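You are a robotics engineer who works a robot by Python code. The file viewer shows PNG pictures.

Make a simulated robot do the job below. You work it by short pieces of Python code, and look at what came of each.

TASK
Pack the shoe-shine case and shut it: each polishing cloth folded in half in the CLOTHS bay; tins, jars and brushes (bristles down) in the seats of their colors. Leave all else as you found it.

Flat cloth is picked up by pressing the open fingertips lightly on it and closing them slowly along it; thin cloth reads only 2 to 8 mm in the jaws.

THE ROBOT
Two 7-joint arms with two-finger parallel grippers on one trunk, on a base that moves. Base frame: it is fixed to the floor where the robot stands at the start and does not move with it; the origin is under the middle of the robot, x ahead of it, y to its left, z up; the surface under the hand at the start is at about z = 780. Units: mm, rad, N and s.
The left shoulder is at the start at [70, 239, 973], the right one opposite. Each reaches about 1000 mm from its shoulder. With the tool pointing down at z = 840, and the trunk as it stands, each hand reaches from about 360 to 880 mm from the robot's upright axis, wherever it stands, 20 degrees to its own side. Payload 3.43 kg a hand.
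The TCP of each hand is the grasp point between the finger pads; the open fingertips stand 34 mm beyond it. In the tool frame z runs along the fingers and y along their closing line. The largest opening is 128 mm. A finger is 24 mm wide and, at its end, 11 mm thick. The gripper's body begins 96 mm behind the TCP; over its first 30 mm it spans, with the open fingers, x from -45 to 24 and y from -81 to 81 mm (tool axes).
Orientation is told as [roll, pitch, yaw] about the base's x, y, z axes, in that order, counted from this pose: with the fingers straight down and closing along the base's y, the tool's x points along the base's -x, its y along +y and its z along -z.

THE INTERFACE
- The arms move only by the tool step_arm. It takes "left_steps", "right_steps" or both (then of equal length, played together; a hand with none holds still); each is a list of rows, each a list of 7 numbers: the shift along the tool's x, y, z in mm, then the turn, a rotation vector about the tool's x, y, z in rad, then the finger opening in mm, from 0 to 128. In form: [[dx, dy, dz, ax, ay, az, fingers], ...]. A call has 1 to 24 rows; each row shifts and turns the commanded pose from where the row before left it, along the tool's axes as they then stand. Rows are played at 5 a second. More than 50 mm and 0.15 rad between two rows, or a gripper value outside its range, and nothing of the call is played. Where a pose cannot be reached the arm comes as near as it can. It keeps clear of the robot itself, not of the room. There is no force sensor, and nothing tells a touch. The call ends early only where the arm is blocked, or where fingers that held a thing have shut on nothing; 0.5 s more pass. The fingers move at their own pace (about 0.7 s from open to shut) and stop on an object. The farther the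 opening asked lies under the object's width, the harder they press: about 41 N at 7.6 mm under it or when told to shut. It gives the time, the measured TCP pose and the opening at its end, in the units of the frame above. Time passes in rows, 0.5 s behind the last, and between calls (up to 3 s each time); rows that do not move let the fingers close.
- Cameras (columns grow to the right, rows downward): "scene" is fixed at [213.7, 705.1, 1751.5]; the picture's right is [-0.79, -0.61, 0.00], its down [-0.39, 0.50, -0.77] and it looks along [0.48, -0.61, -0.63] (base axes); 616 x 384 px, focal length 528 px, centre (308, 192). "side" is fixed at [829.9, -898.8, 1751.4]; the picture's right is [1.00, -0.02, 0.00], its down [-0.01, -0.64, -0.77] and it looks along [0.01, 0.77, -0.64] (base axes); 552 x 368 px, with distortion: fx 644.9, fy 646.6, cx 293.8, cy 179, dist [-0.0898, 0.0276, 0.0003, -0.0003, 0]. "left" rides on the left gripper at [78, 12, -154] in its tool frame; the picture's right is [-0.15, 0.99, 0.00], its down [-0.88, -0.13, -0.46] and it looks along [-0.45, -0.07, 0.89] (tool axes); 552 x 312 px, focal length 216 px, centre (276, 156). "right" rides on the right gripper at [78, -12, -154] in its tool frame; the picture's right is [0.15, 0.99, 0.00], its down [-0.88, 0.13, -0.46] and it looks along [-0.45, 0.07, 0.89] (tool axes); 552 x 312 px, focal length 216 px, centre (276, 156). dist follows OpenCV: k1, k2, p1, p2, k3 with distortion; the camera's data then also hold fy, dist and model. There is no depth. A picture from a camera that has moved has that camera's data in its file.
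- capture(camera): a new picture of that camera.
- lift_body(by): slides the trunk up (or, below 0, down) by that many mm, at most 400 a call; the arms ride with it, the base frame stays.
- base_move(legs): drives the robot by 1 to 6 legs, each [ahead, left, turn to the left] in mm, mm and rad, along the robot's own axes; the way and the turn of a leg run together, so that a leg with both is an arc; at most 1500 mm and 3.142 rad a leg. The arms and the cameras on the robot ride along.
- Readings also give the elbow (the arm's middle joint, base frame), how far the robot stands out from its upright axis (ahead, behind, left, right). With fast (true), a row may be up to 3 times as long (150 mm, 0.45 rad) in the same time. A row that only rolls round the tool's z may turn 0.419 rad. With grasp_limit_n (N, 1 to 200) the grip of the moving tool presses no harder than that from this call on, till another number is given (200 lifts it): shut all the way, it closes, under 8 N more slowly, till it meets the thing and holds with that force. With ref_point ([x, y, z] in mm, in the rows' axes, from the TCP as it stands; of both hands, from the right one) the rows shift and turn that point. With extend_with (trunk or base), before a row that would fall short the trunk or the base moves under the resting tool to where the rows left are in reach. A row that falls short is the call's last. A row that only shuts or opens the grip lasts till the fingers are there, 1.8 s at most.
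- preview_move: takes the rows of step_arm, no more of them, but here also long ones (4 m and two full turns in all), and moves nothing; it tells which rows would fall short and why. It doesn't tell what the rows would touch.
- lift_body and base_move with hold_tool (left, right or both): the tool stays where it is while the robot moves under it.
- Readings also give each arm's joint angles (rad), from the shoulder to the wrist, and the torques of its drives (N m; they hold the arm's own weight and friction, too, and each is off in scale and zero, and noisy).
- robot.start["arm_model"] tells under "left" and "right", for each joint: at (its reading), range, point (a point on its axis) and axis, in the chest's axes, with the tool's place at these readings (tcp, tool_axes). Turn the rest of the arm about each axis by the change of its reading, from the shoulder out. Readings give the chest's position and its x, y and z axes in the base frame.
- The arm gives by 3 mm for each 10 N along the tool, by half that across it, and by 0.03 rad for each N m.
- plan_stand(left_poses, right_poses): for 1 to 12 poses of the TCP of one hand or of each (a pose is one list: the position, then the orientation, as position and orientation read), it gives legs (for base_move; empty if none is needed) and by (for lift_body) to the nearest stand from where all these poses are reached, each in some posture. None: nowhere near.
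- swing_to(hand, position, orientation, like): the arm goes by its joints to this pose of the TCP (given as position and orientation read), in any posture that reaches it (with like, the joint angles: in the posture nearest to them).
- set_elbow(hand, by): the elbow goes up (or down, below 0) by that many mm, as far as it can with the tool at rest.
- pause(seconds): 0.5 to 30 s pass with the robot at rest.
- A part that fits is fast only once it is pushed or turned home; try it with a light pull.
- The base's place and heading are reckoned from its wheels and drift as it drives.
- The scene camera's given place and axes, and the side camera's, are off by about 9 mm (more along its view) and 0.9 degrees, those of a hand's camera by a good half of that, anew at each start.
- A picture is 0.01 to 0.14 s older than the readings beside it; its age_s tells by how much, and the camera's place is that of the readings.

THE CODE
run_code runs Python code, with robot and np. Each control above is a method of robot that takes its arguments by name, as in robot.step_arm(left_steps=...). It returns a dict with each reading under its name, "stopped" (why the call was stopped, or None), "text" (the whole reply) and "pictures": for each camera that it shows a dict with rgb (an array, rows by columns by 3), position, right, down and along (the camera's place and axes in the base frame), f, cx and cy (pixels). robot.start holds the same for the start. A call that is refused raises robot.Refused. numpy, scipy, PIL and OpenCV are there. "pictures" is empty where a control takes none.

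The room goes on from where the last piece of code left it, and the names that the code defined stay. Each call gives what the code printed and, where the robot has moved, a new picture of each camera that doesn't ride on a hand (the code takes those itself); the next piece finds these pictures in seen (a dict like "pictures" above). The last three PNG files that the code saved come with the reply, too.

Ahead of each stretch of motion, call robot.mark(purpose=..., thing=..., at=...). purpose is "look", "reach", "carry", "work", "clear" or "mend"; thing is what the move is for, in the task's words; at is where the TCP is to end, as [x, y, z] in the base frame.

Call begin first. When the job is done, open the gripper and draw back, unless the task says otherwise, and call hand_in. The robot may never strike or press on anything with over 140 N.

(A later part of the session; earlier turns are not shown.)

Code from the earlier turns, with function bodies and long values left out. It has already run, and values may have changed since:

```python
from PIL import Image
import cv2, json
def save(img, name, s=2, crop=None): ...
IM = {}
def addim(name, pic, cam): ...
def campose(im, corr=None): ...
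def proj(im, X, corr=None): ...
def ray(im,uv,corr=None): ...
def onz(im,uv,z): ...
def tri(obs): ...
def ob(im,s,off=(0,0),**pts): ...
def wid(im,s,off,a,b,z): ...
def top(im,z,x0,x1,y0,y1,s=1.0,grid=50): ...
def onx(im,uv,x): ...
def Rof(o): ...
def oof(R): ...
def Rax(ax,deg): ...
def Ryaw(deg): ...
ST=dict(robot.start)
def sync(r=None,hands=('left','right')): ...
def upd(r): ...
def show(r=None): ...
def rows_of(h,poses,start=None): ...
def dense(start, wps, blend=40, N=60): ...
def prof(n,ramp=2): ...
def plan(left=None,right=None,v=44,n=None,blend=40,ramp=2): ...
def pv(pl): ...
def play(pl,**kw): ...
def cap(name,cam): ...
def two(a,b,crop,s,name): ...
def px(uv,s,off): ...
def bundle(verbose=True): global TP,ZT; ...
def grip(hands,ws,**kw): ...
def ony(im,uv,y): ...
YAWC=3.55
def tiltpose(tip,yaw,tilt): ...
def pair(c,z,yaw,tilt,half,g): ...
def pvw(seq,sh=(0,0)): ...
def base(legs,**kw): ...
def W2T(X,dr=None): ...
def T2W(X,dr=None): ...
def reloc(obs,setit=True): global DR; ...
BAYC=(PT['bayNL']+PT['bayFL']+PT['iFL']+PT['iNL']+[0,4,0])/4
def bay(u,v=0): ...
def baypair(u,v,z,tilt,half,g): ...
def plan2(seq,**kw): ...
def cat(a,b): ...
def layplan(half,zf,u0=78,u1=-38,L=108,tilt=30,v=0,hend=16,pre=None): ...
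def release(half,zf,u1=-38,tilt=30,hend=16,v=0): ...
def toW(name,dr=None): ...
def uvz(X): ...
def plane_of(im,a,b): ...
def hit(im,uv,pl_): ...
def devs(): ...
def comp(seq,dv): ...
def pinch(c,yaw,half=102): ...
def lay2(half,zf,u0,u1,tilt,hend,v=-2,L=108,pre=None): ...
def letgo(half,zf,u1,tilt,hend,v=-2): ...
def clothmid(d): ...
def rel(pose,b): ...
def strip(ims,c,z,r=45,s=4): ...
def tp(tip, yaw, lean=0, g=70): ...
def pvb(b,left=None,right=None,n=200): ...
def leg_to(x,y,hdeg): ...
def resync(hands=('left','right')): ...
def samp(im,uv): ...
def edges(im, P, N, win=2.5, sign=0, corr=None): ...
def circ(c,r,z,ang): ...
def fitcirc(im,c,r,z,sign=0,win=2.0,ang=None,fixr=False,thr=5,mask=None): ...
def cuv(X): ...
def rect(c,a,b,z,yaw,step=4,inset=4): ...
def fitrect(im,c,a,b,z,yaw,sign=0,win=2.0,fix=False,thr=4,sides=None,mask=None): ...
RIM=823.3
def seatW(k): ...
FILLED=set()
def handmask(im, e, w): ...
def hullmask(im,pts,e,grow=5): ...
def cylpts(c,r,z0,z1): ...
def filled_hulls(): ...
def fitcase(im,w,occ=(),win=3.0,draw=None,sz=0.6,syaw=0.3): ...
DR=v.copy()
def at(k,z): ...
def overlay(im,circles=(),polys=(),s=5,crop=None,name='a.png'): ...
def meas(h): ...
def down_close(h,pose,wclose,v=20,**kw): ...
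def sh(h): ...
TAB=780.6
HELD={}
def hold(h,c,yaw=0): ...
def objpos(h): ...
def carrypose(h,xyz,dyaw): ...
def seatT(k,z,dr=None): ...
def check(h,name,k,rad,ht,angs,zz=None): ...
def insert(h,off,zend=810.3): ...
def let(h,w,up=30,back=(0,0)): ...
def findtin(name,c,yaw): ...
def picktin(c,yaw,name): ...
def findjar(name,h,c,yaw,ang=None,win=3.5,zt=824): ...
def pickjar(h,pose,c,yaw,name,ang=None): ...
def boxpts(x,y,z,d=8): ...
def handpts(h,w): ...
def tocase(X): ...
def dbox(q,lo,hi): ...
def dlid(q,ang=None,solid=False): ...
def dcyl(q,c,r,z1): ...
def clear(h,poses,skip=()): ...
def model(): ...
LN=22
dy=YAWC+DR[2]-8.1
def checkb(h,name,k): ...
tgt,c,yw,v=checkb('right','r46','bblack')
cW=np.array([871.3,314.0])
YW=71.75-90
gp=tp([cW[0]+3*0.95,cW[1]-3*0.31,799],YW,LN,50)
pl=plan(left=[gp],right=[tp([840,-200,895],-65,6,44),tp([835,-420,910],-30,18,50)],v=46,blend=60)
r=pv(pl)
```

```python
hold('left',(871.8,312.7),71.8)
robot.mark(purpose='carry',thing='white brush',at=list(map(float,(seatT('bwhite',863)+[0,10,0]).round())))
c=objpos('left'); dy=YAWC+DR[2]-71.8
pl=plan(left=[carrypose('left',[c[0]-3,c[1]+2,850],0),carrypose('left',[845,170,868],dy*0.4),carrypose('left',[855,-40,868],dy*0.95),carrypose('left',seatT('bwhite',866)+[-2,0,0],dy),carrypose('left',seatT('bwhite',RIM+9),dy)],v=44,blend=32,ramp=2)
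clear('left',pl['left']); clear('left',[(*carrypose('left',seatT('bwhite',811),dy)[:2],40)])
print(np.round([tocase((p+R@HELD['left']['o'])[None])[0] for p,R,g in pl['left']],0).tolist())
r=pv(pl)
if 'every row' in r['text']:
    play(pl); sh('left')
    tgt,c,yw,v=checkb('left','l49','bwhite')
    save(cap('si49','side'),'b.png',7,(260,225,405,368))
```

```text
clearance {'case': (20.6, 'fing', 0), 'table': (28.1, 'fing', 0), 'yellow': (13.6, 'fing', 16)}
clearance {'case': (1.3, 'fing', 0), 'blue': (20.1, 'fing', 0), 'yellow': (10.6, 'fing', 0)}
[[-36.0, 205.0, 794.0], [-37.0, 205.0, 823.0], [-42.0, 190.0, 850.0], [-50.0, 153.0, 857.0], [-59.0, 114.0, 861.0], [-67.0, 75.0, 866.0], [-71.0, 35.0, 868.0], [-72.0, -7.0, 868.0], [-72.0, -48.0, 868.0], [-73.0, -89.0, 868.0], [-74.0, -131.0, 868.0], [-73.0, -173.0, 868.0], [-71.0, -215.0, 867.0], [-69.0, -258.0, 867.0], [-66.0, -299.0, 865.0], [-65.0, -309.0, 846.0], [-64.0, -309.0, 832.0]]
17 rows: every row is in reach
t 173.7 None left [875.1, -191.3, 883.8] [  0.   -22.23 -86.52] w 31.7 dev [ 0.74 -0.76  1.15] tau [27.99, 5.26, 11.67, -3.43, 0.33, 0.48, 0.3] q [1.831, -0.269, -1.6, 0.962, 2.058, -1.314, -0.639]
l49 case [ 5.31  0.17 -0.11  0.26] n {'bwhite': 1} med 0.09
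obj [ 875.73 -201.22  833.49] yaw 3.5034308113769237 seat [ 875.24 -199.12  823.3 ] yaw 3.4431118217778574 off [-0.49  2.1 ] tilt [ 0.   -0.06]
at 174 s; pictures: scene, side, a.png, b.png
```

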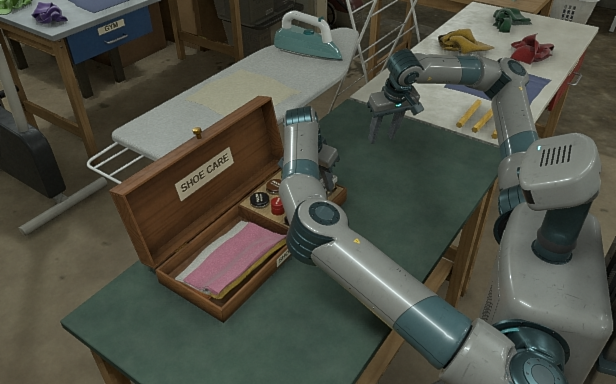

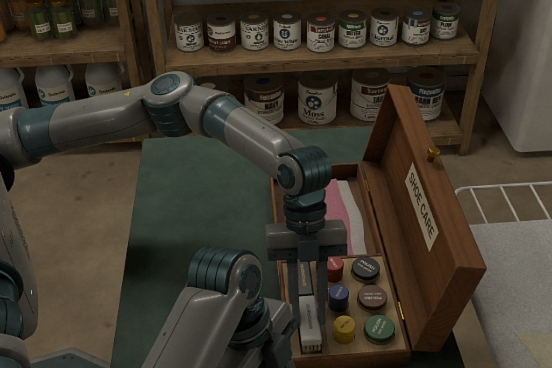

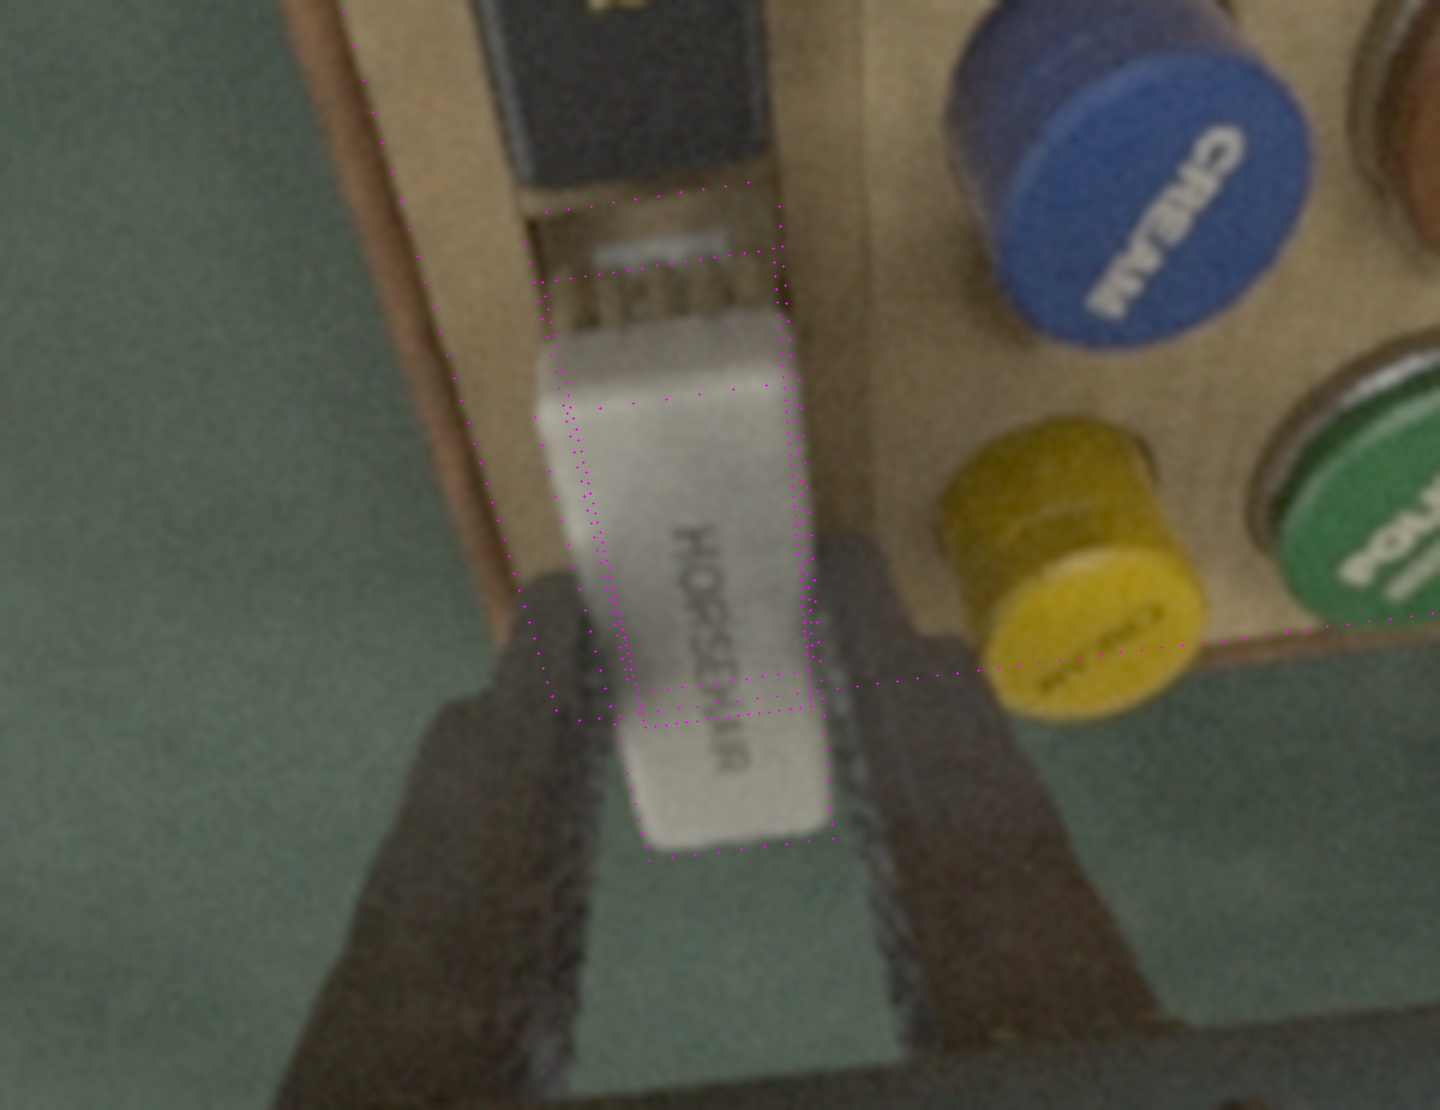

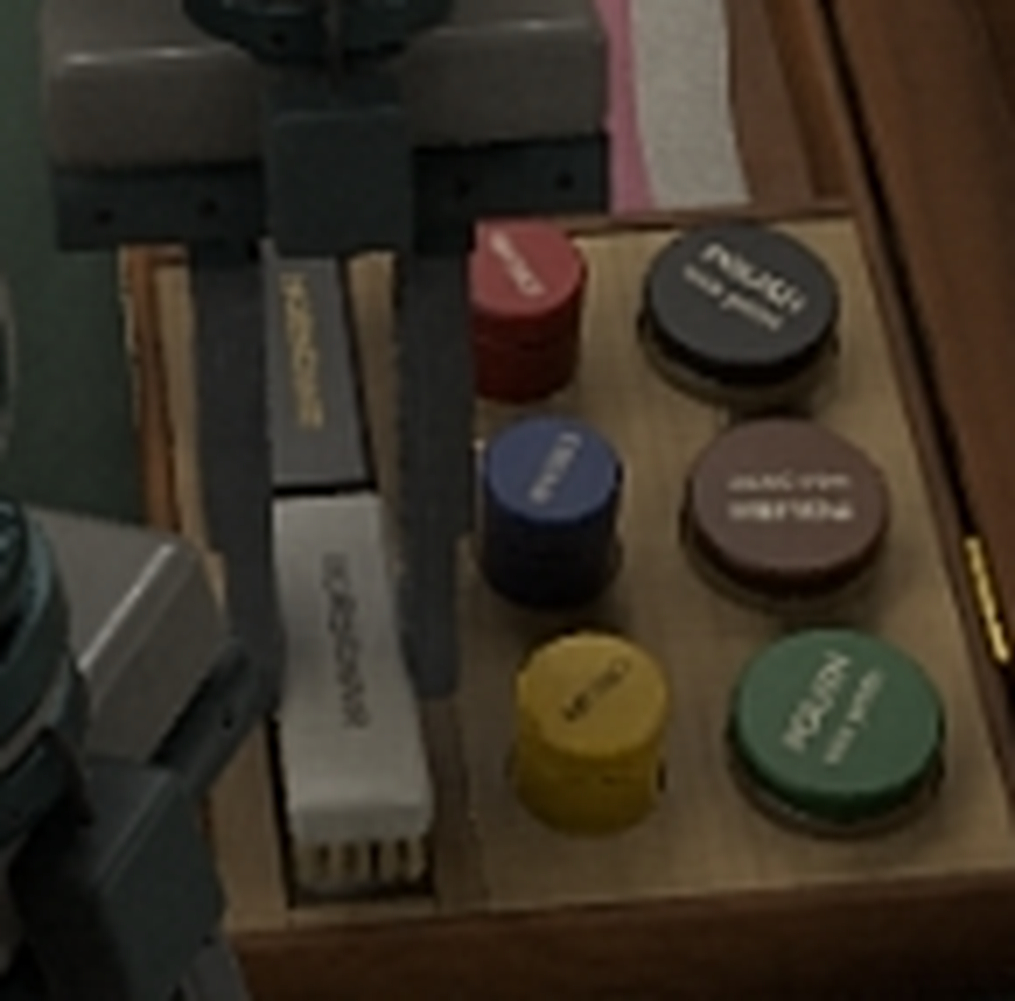

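```python
insert('left',[-0.6,1.9],zend=811)
save(cap('l50','left'),'a.png',6,(160,30,400,215))
# knob geometry from earlier pictures
save(IM['r10']['rgb'],'b.png',10,(445,165,535,230))
Image.fromarray(np.hstack([cv2.resize(IM['si48']['rgb'][135:175,412:452],None,fx=16,fy=16,interpolation=cv2.INTER_CUBIC),cv2.resize(IM['sc17']['rgb'][115:155,177:217],None,fx=16,fy=16,interpolation=cv2.INTER_CUBIC)])).save('c.png')
```

```text
obj [ 874.95 -199.62  815.25] give [-0.2   0.    4.19]
t 175.1 None left [874.3, -189.4, 865.5] [  0.   -22.57 -86.52] w 31.7 dev [ 0.54 -0.76  5.34] tau [24.25, 2.91, 6.72, -3.04, -0.37, -0.21, 0.22] q [1.799, -0.255, -1.606, 0.993, 2.035, -1.288, -0.632]
at 175 s; pictures: scene, side, a.png, b.png, c.png
```

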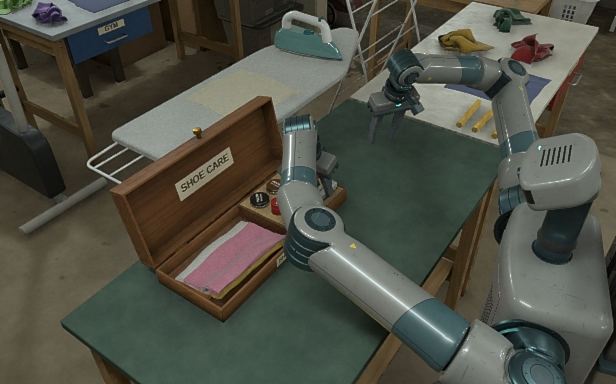

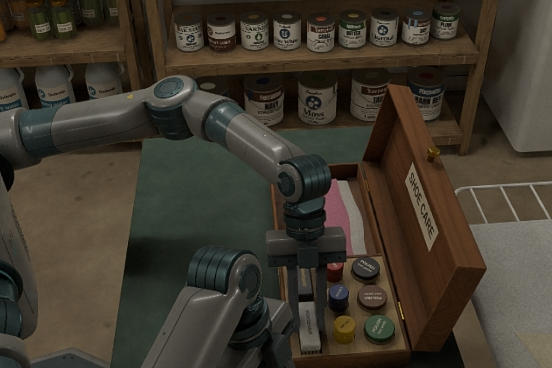

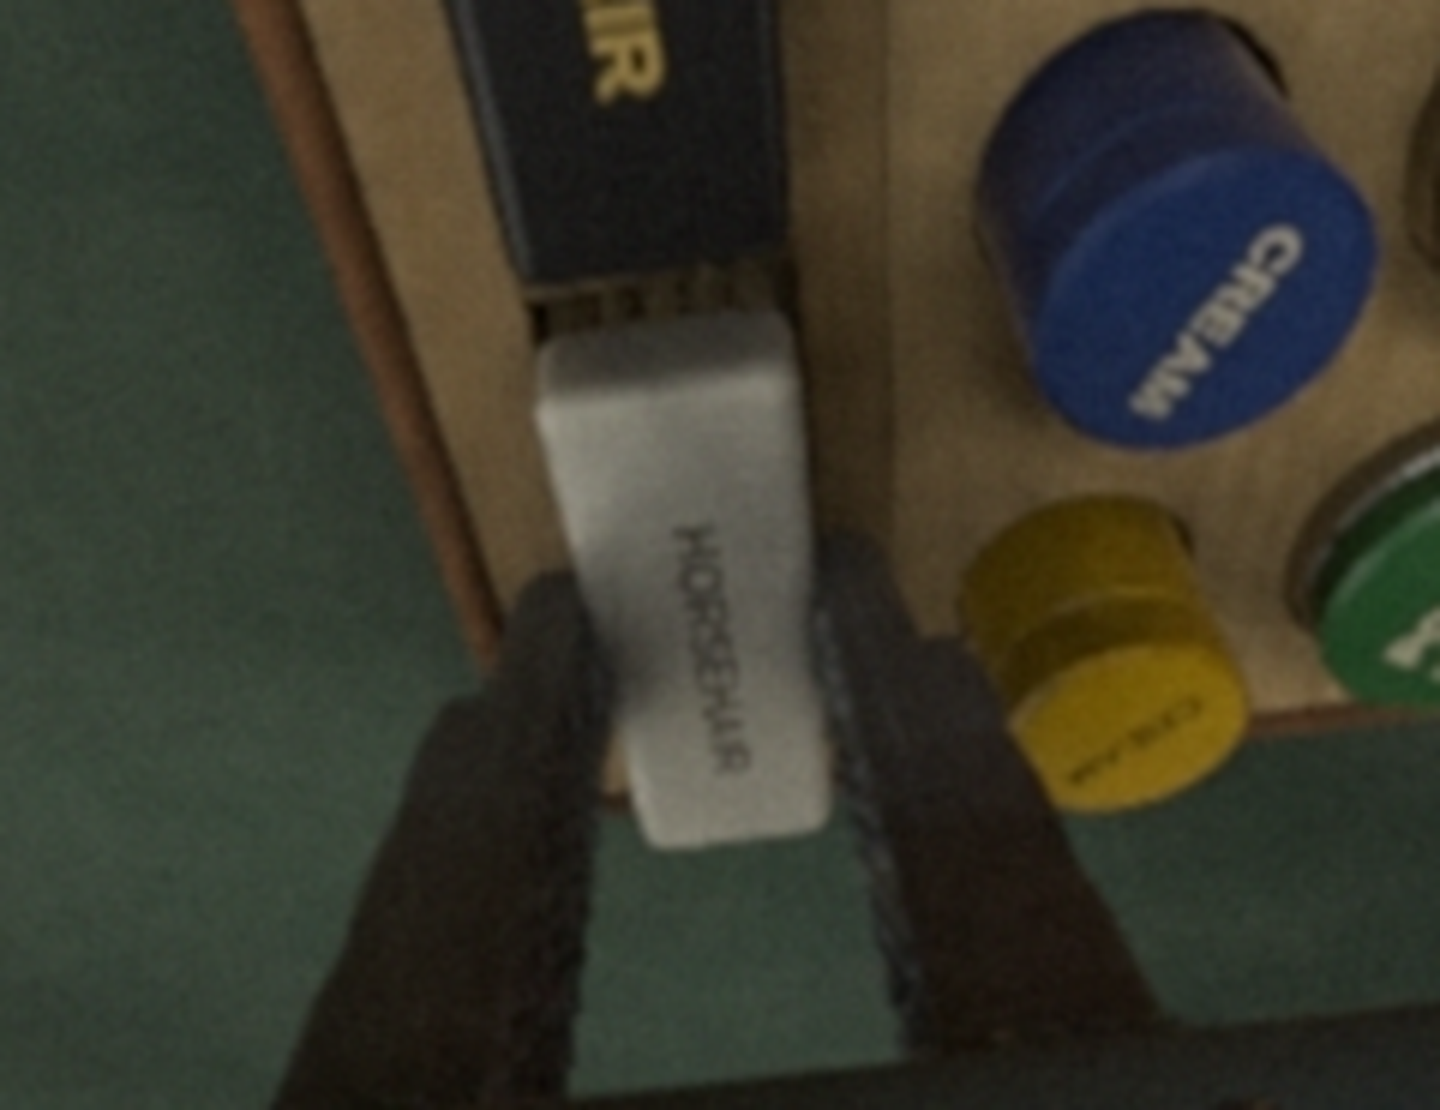

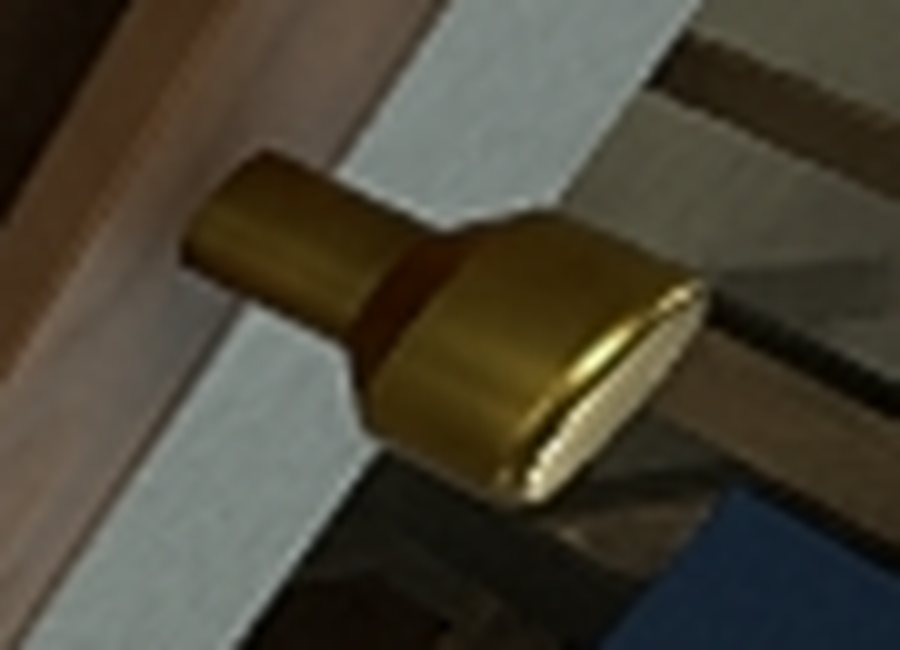

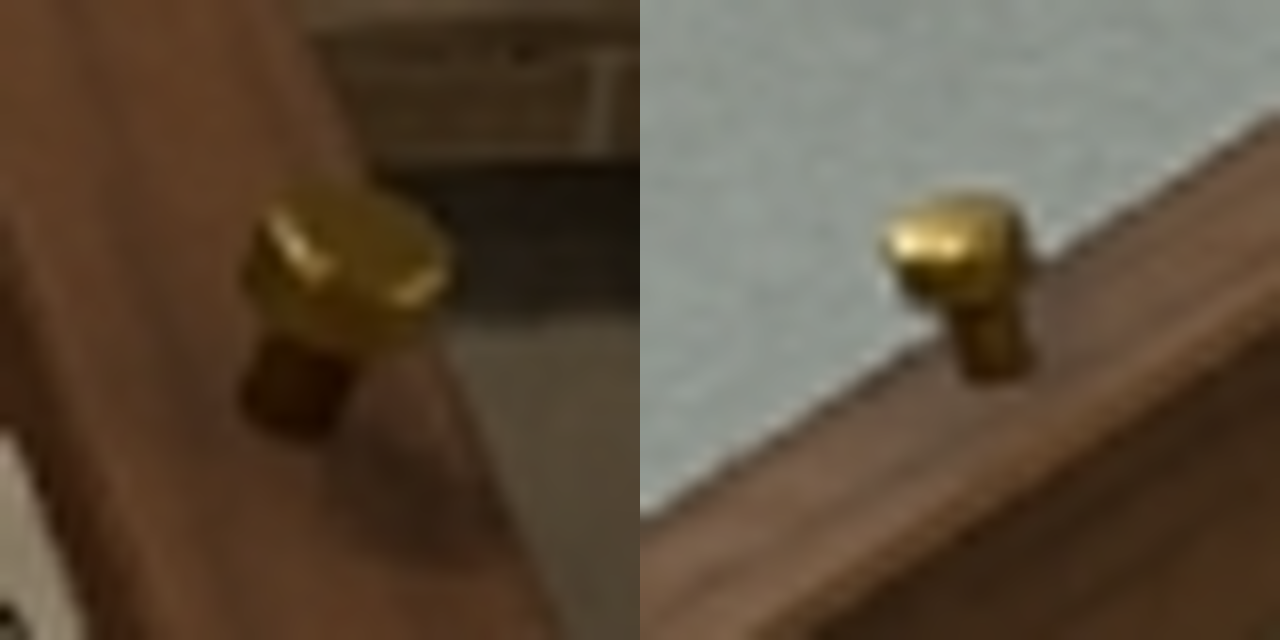

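```python
robot.mark(purpose='clear',thing='white brush',at=[874,-175,905])
let('left',39,up=46,back=(-1,14)); FILLED.add('bwhite'); sh('left')
cap('l51','left'); cap('si51','side'); cap('r51','right'); cap('sc51','scene')
def zfit(ims,c,yaw,sign,sides,z0=845):
    for z in (842,844,846,848):
        out=[]
        for im,sd,told in zip(ims,sides,(True,False,False)):
            cc=W2T([c[0],c[1],0]) if told else c
            v,n,e=fitrect(im,cc,16.3,46.8,z,yaw,sign=sign,win=2.5,sides=sd,fix=True)
            out.append((im,cuv(T2W([v[0],v[1],0]) if told else v).round(1).tolist(),round(v[2],1),n,e))
        print(z,out)
zfit(['l51','si51'],seatW('bwhite'),YAWC,-1,[[(1,0),(-1,0),(0,-1)],[(1,0),(-1,0),(0,1)]])
save(IM['l51']['rgb'],'a.png',5,(160,20,420,215)); save(IM['si51']['rgb'],'b.png',7,(260,225,405,368)); save(IM['r51']['rgb'],'c.png',2.5)
```

```text
t 176.8 None left [873.6, -175.2, 907.4] [  0.29 -22.29 -86.69] w 38.7 dev [ 0.84 -0.56  1.24] tau [28.97, 5.01, 10.66, -4.21, 0.3, 0.26, 0.16] q [1.859, -0.232, -1.581, 0.984, 2.07, -1.339, -0.642]
842 [('l51', [-64.5, -311.8], np.float64(3.4), 51, 0.11), ('si51', [-65.4, -306.6], np.float64(3.5), 51, 0.1)]
844 [('l51', [-64.4, -309.6], np.float64(3.4), 51, 0.12), ('si51', [-65.6, -308.3], np.float64(3.5), 51, 0.11)]
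846 [('l51', [-64.3, -307.3], np.float64(3.4), 51, 0.12), ('si51', [-65.8, -309.9], np.float64(3.5), 51, 0.1)]
848 [('l51', [-64.3, -305.1], np.float64(3.4), 51, 0.12), ('si51', [-65.9, -311.6], np.float64(3.5), 51, 0.18)]
at 177 s; pictures: scene, side, a.png, b.png, c.png
```

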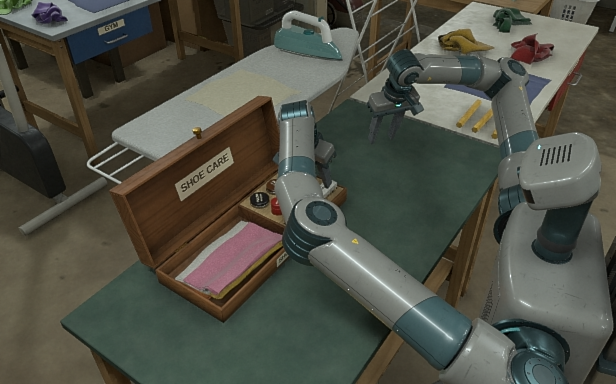

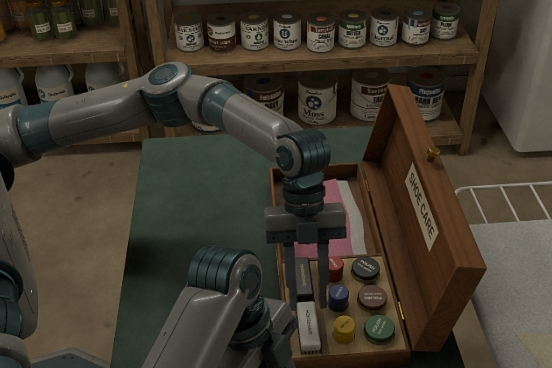

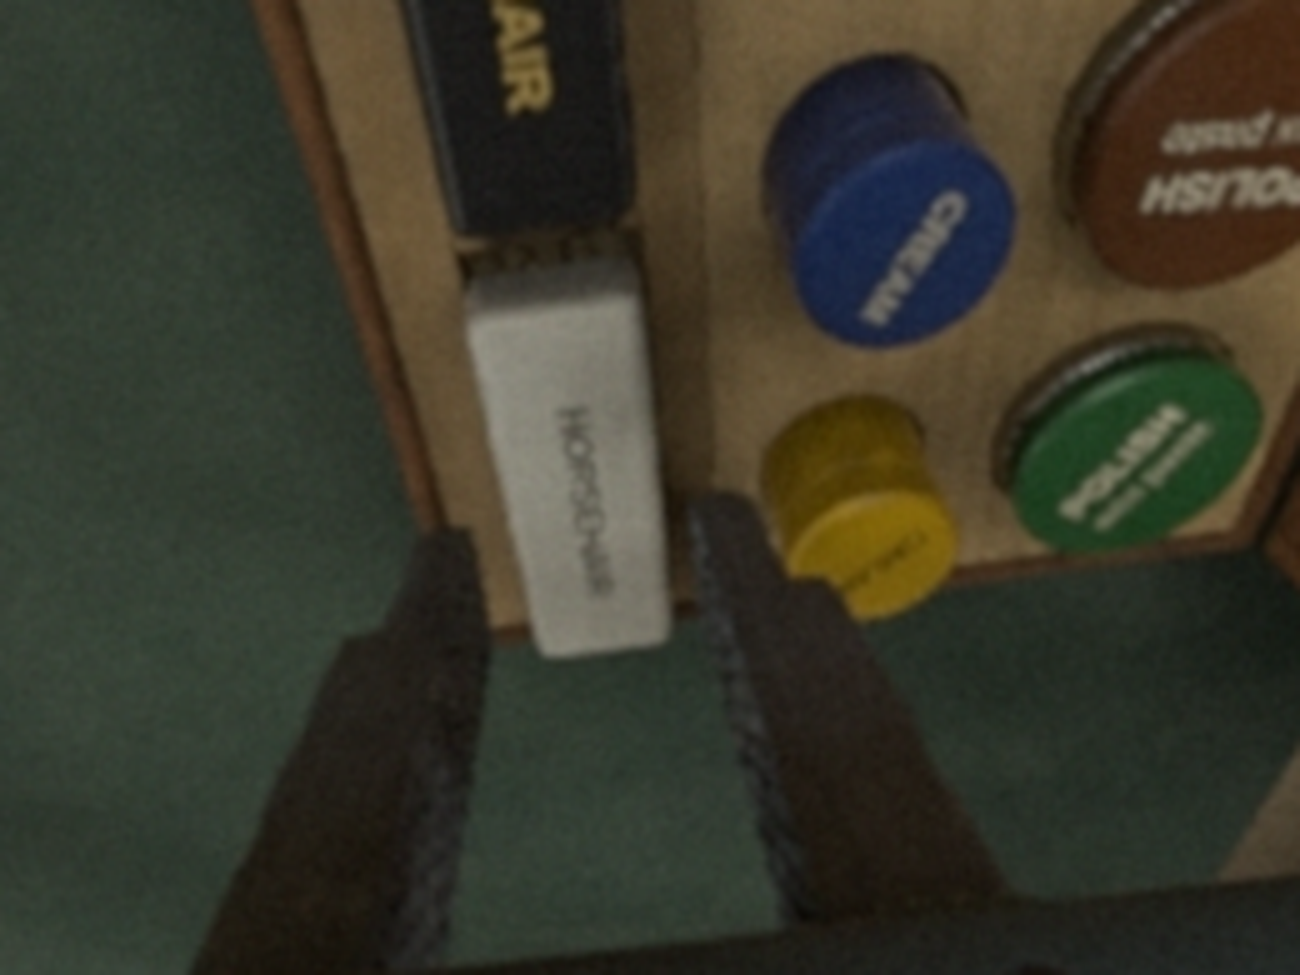

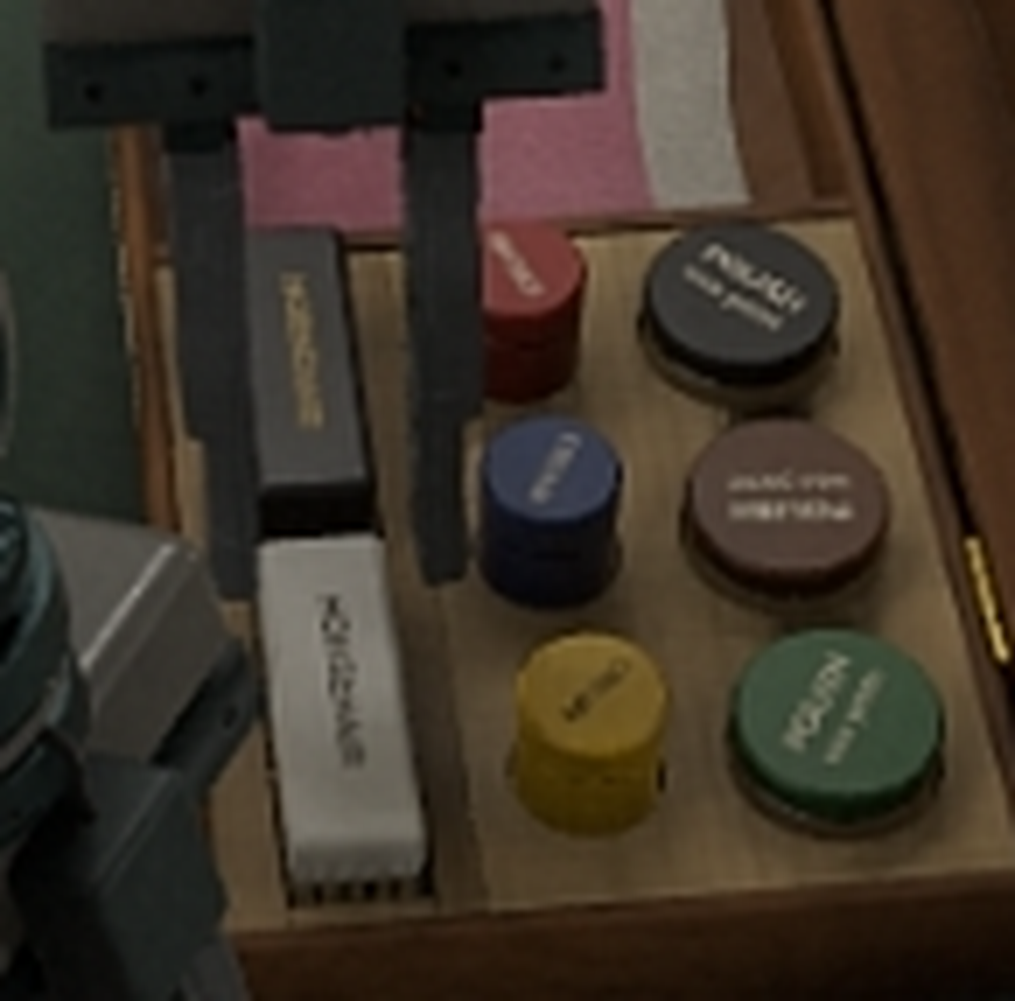

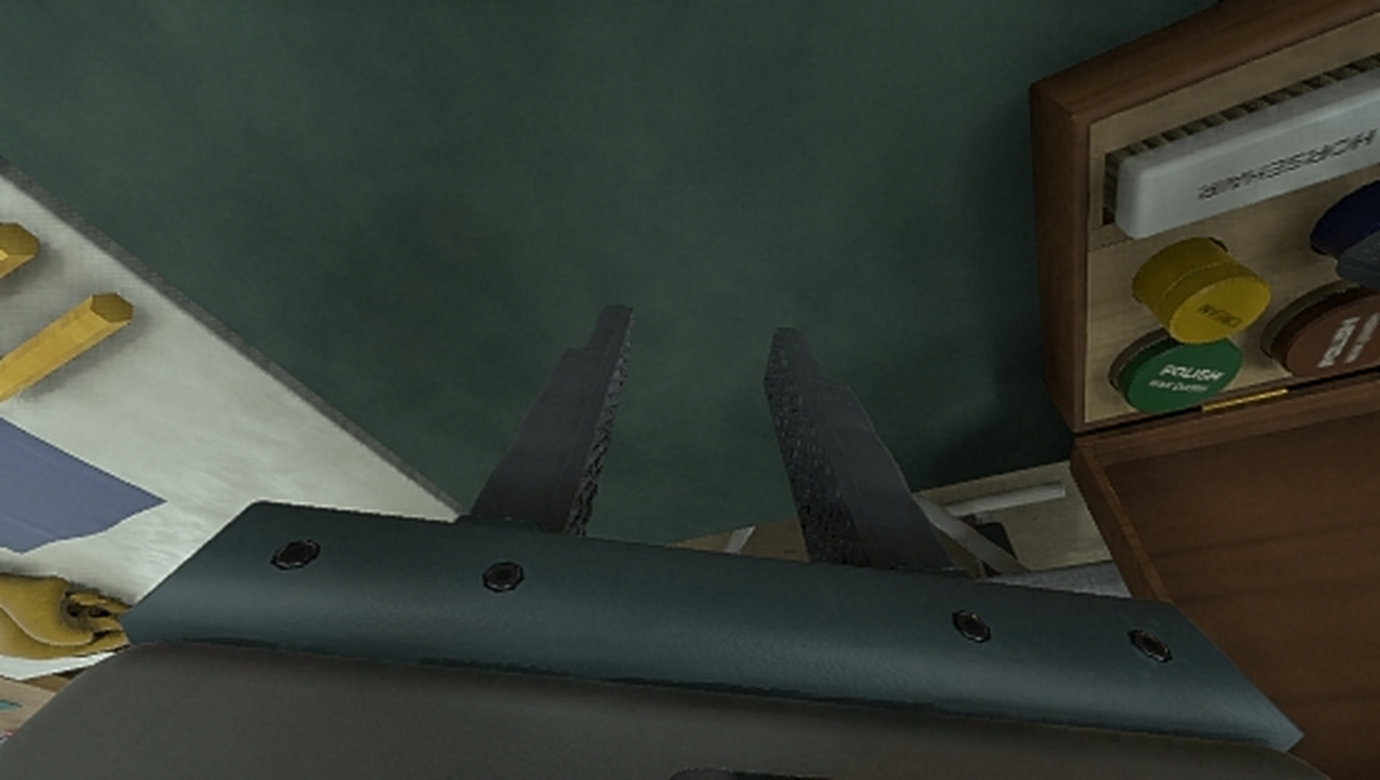

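```python
kt=tri([('r10w',px((618,398),10,(445,165))),('si48',px((358,245),16,(412,135))),('sc17',px((955-640,228),16,(177,115)))])
kb=tri([('r10w',px((222,207),10,(445,165))),('si48',px((297,400),16,(412,135))),('sc17',px((995-640,355),16,(177,115)))])
kT=np.r_[cuv(kt),kt[2]]; kB=np.r_[cuv(kb),kb[2]]; print('knob top',kT,'base',kB,np.linalg.norm(kt-kb),np.degrees(np.arctan2(kT[0]-kB[0],kT[2]-kB[2])))
Rc=Rax([0,0,1],YAWC)
def onv(im,uv,v):
    p,d=ray(im,uv); p2=(p-BAYC)@Rc; d2=d@Rc; return p2+d2*(v-p2[1])/d2[1]
for u in [(548,210),(708,288),(530,505),(372,432)]: print(onv('r10w',px(u,10,(445,165)),kT[1]))
# hinge knuckles
print('hinge R',uvz(tri([('si0',px((756,952),5,(250,120))),('r4',px((1083,790),7,(340,55))),('r5w',np.array((946,435))/2.5)])))
print('hinge L',uvz(tri([('si0',px((586,327),5,(250,120))),('l5w',np.array((994,108))/2.5),('sc1',px((205,587),5,(140,130)))])))
```

```text
knob top [ 180.72 -109.87 1051.21] base [ 176.34 -109.95 1027.85] 23.76792973251466 10.638715101701285
[ 210.46 -109.87 1030.96]
[ 211.3  -109.87 1042.26]
[ 154.9  -109.87 1061.49]
[ 151.32 -109.87 1053.6 ]
hinge R [ 106.11 -283.29  826.54]
hinge L [105.53  64.6  826.94]
at 177 s; pictures: none, as the robot has not moved
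```

```python
HU,HZ=105.0,825.0; LIDANG=102.7; KE1,KE2,KV=232.5,24.1,-109.8
def cT(u,v,z):
    p=W2T(BAYC+Rc@np.array([u,v,0.])); p[2]=z; return p
def knobc(ang):
    a=np.radians(ang); return cT(HU-KE1*np.cos(a)+KE2*np.sin(a),KV,HZ+KE1*np.sin(a)+KE2*np.cos(a))
YK=YAWC+DR[2]
def kpose(ang,lean,g,depth=8,dk=(0,0,0)):
    R=Ryaw(YK)@Rax([0,1,0],-lean); return (knobc(ang)+dk+(depth-34)*R[:,2],R,g)
def leanat(ang): return 28+(42-28)*ang/LIDANG
arc=[kpose(a,leanat(a),22) for a in np.linspace(LIDANG,0,12)]
for a,ps in zip(np.linspace(LIDANG,0,12),arc):
    print(round(a),ps[0].round(0),{k:round(float(dlid(tocase(P@ps[1].T+ps[0]),a).min()),1) for k,P in handpts('right',22).items()},'lowest',min(float((P@ps[1].T+ps[0])[:,2].min()) for P in handpts('right',22).values()).__round__(0))
resync()
pre=kpose(LIDANG,42,46,depth=-36)
pR=plan(right=[tp([880,-300,1010],-15,28,48),tp([985,-60,1105],0,40,46),pre],v=44,blend=80)
n=len(pR['right'])
pL=plan(left=[tp([820,20,915],-60,18,40),tp([720,330,950],-15,8,40)],n=n-2,blend=80); pL['left']+=[pL['left'][-1]]*2
print(n,max(np.linalg.norm(r_[:3]) for r_ in rows_of('left',pL['left'])),max(np.linalg.norm(r_[3:6]) for r_ in rows_of('left',pL['left'])))
pl={**pL,**pR}; clear('left',pl['left']); clear('right',pl['right'])
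from scipy.spatial import cKDTree
def hh(a,b):
    A=np.vstack(list(handpts('left',a[2]).values()))@a[1].T+a[0]; B=np.vstack(list(handpts('right',b[2]).values()))@b[1].T+b[0]
    return round(float(cKDTree(A).query(B)[0].min()))
print([hh(a,b) for a,b in zip(pl['left'],pl['right'])])
pv(pl); pv({'right':pl['right'][2::3]+[pre]+arc,'left':pl['left'][2::3]+[pl['left'][-1]]*13})
```

```text
103 [1088.   12. 1066.] {'fing': 9.1, 'body': 116.3, 'cam': 153.5, 'wrist': 189.9} lowest 1033.0
93 [1052.   10. 1075.] {'fing': 9.4, 'body': 122.5, 'cam': 159.5, 'wrist': 196.1} lowest 1042.0
84 [1015.    8. 1079.] {'fing': 10.2, 'body': 128.6, 'cam': 165.8, 'wrist': 202.3} lowest 1045.0
75 [ 977.    6. 1076.] {'fing': 11.5, 'body': 134.5, 'cam': 171.9, 'wrist': 208.4} lowest 1042.0
65 [ 941.    3. 1067.] {'fing': 13.1, 'body': 139.9, 'cam': 177.8, 'wrist': 213.9} lowest 1033.0
56 [ 906.    1. 1052.] {'fing': 15.2, 'body': 144.8, 'cam': 183.3, 'wrist': 218.8} lowest 1018.0
47 [ 875.   -1. 1032.] {'fing': 13.7, 'body': 141.7, 'cam': 188.2, 'wrist': 215.6} lowest 997.0
37 [ 847.   -3. 1007.] {'fing': 11.9, 'body': 136.5, 'cam': 190.8, 'wrist': 210.5} lowest 972.0
28 [824.  -4. 978.] {'fing': 10.6, 'body': 130.8, 'cam': 188.0, 'wrist': 204.9} lowest 942.0
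19 [806.  -5. 945.] {'fing': 9.6, 'body': 124.8, 'cam': 183.2, 'wrist': 198.9} lowest 909.0
9 [794.  -6. 909.] {'fing': 9.1, 'body': 118.8, 'cam': 177.9, 'wrist': 192.8} lowest 874.0
0 [787.  -6. 872.] {'fing': 9.1, 'body': 112.8, 'cam': 172.1, 'wrist': 186.9} lowest 836.0
15 48.76593898786329 0.12242104901020952
clearance {'blue': (25.0, 'fing', 0), 'bwhite': (29.4, 'fing', 0)}
clearance {}
[142, 149, 162, 174, 184, 193, 200, 209, 219, 230, 246, 259, 268, 272, 274]
15 rows: every row is in reach
18 rows: every row is in reach
at 177 s; pictures: scene, side
```

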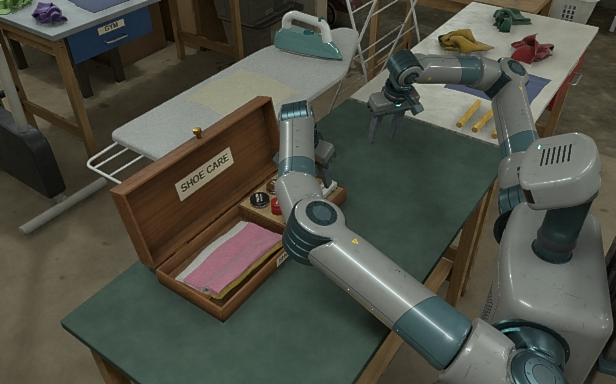

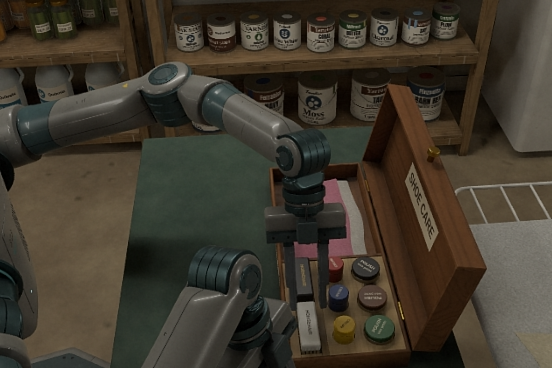

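```python
robot.mark(purpose='reach',thing='lid of the shoe-shine case',at=[1088,12,1066])
play(pl); show()
cap('r52','right'); cap('si52','side'); cap('sc52','scene'); cap('l52','left')
a=np.radians(LIDANG); e1=Rax([0,0,1],YK)@np.array([-np.cos(a),0,np.sin(a)]); e2=Rax([0,0,1],YK)@np.array([np.sin(a),0,np.cos(a)]); ev=np.cross(e1,e2)
def ring(c,r): t=np.radians(np.arange(0,360,15.)); return c+r*(np.cos(t)[:,None]*e2+np.sin(t)[:,None]*ev)
kc=knobc(LIDANG)
overlay('r52',polys=[ring(kc+5*e1,10),ring(kc-5*e1,10),ring(kc-23*e1,5.5)],s=8,crop=(220,70,340,180))
save(IM['r52']['rgb'],'b.png',2.5)
Image.fromarray(np.hstack([cv2.resize(IM['si52']['rgb'][160:368,262:420],None,fx=4.5,fy=4.5,interpolation=cv2.INTER_CUBIC),cv2.resize(IM['sc52']['rgb'][130:338,150:355],None,fx=4.5,fy=4.5,interpolation=cv2.INTER_CUBIC)])).save('c.png')
```

```text
t 181.3 stopped None base [226.6, -102.5, 0.344] chest [231.2, -100.8, 973.4]
  left [714.0, 330.7, 982.3] [ -0.11  -8.42 -15.01] w 38.7 dev [-1.43 -0.52 -1.37] q [2.236, 0.747, -1.888, 1.702, 2.018, -1.52, 0.295] tau [22.91, -6.83, 10.87, -4.26, 0.0, 0.23, 0.39] elb [378.0, 490.0, 1173.0]
  right [1060.2, 10.5, 1098.9] [  0.17 -41.48   3.38] w 47.7 dev [ 1.17 -0.17  0.37] q [2.192, 0.319, -1.88, 1.154, -1.634, 1.367, -2.058] tau [30.22, 0.57, 7.78, -5.17, -0.6, -0.45, 0.04] elb [733.0, -288.0, 1208.0]
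at 181 s; pictures: scene, side, a.png, b.png, c.png
```

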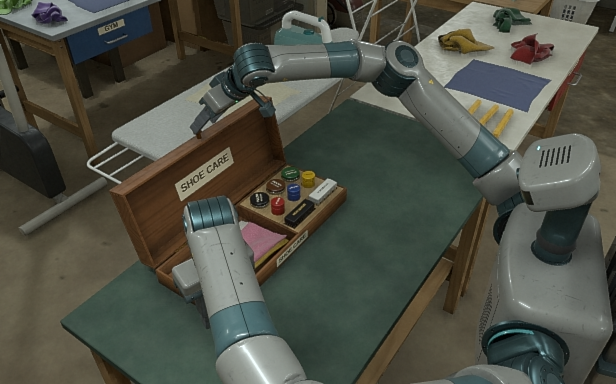

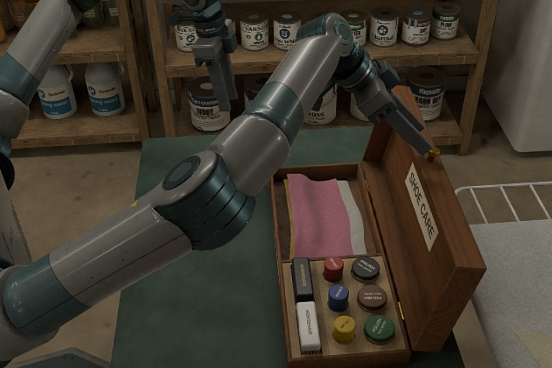

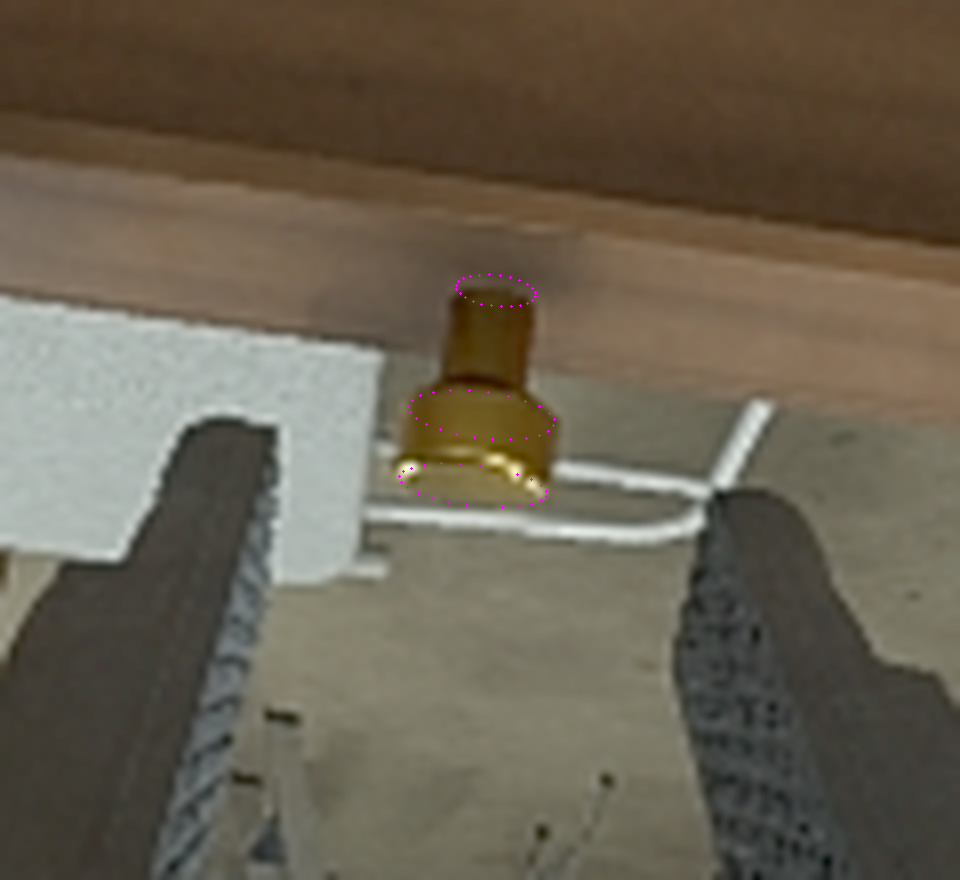

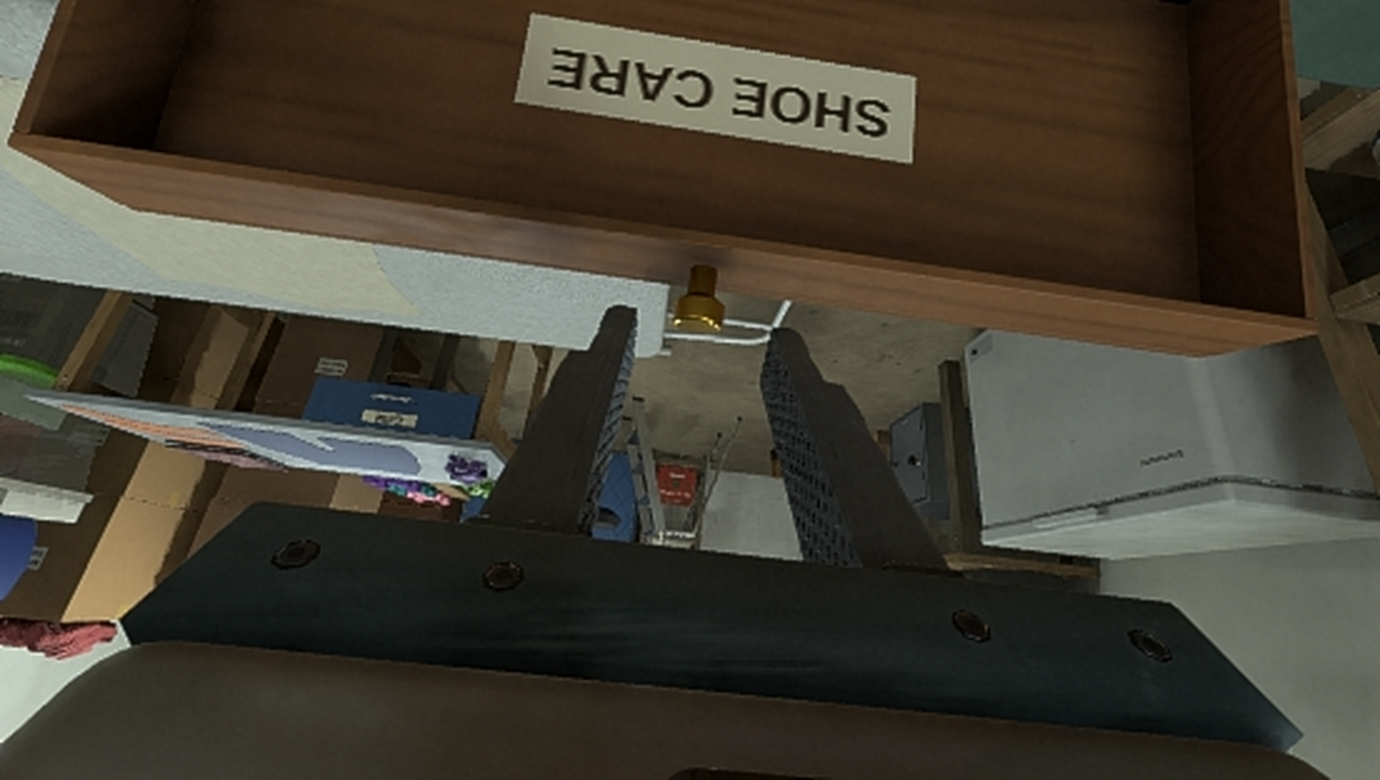

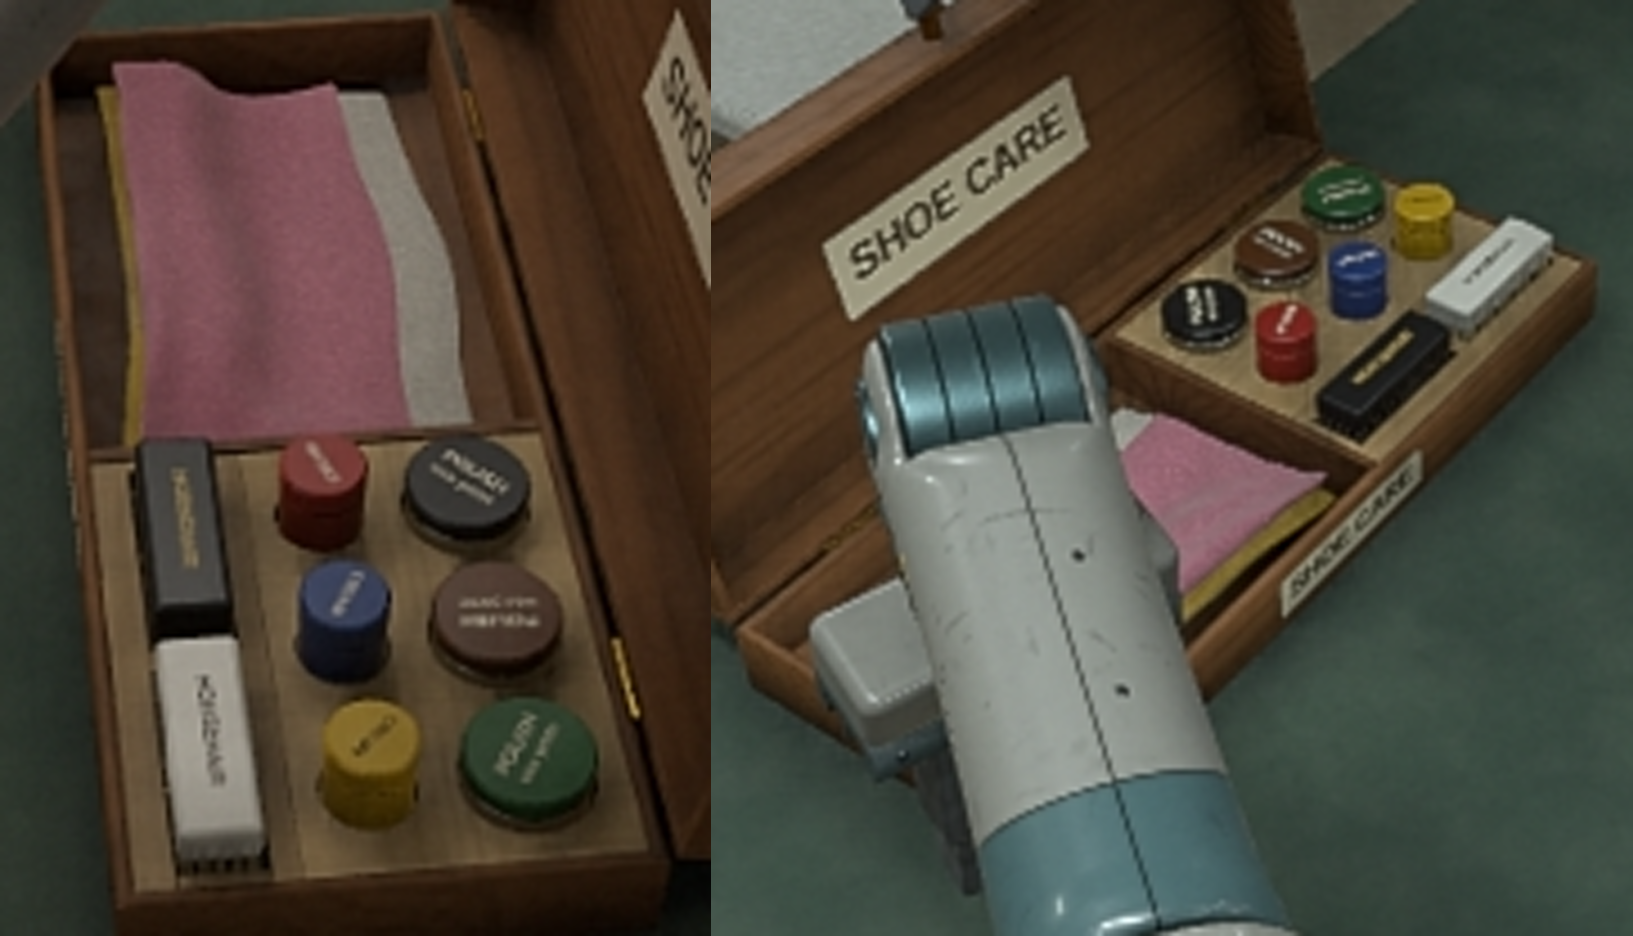

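```python
down_close('right',kpose(LIDANG,42,42),0,v=20,grasp_limit_n=22); sh('right')
save(cap('r53','right'),'a.png',6,(190,70,370,210))
```

```text
t 183.7 None right [1088.1, 12.2, 1065.5] [  0.17 -41.48   3.38] w 21.8 dev [-0.32 -0.29 -0.34] tau [30.11, -0.43, 8.31, -4.97, -0.64, -0.47, -0.02] q [2.131, 0.311, -1.892, 1.103, -1.665, 1.312, -2.077]
at 184 s; pictures: scene, side, a.png
```

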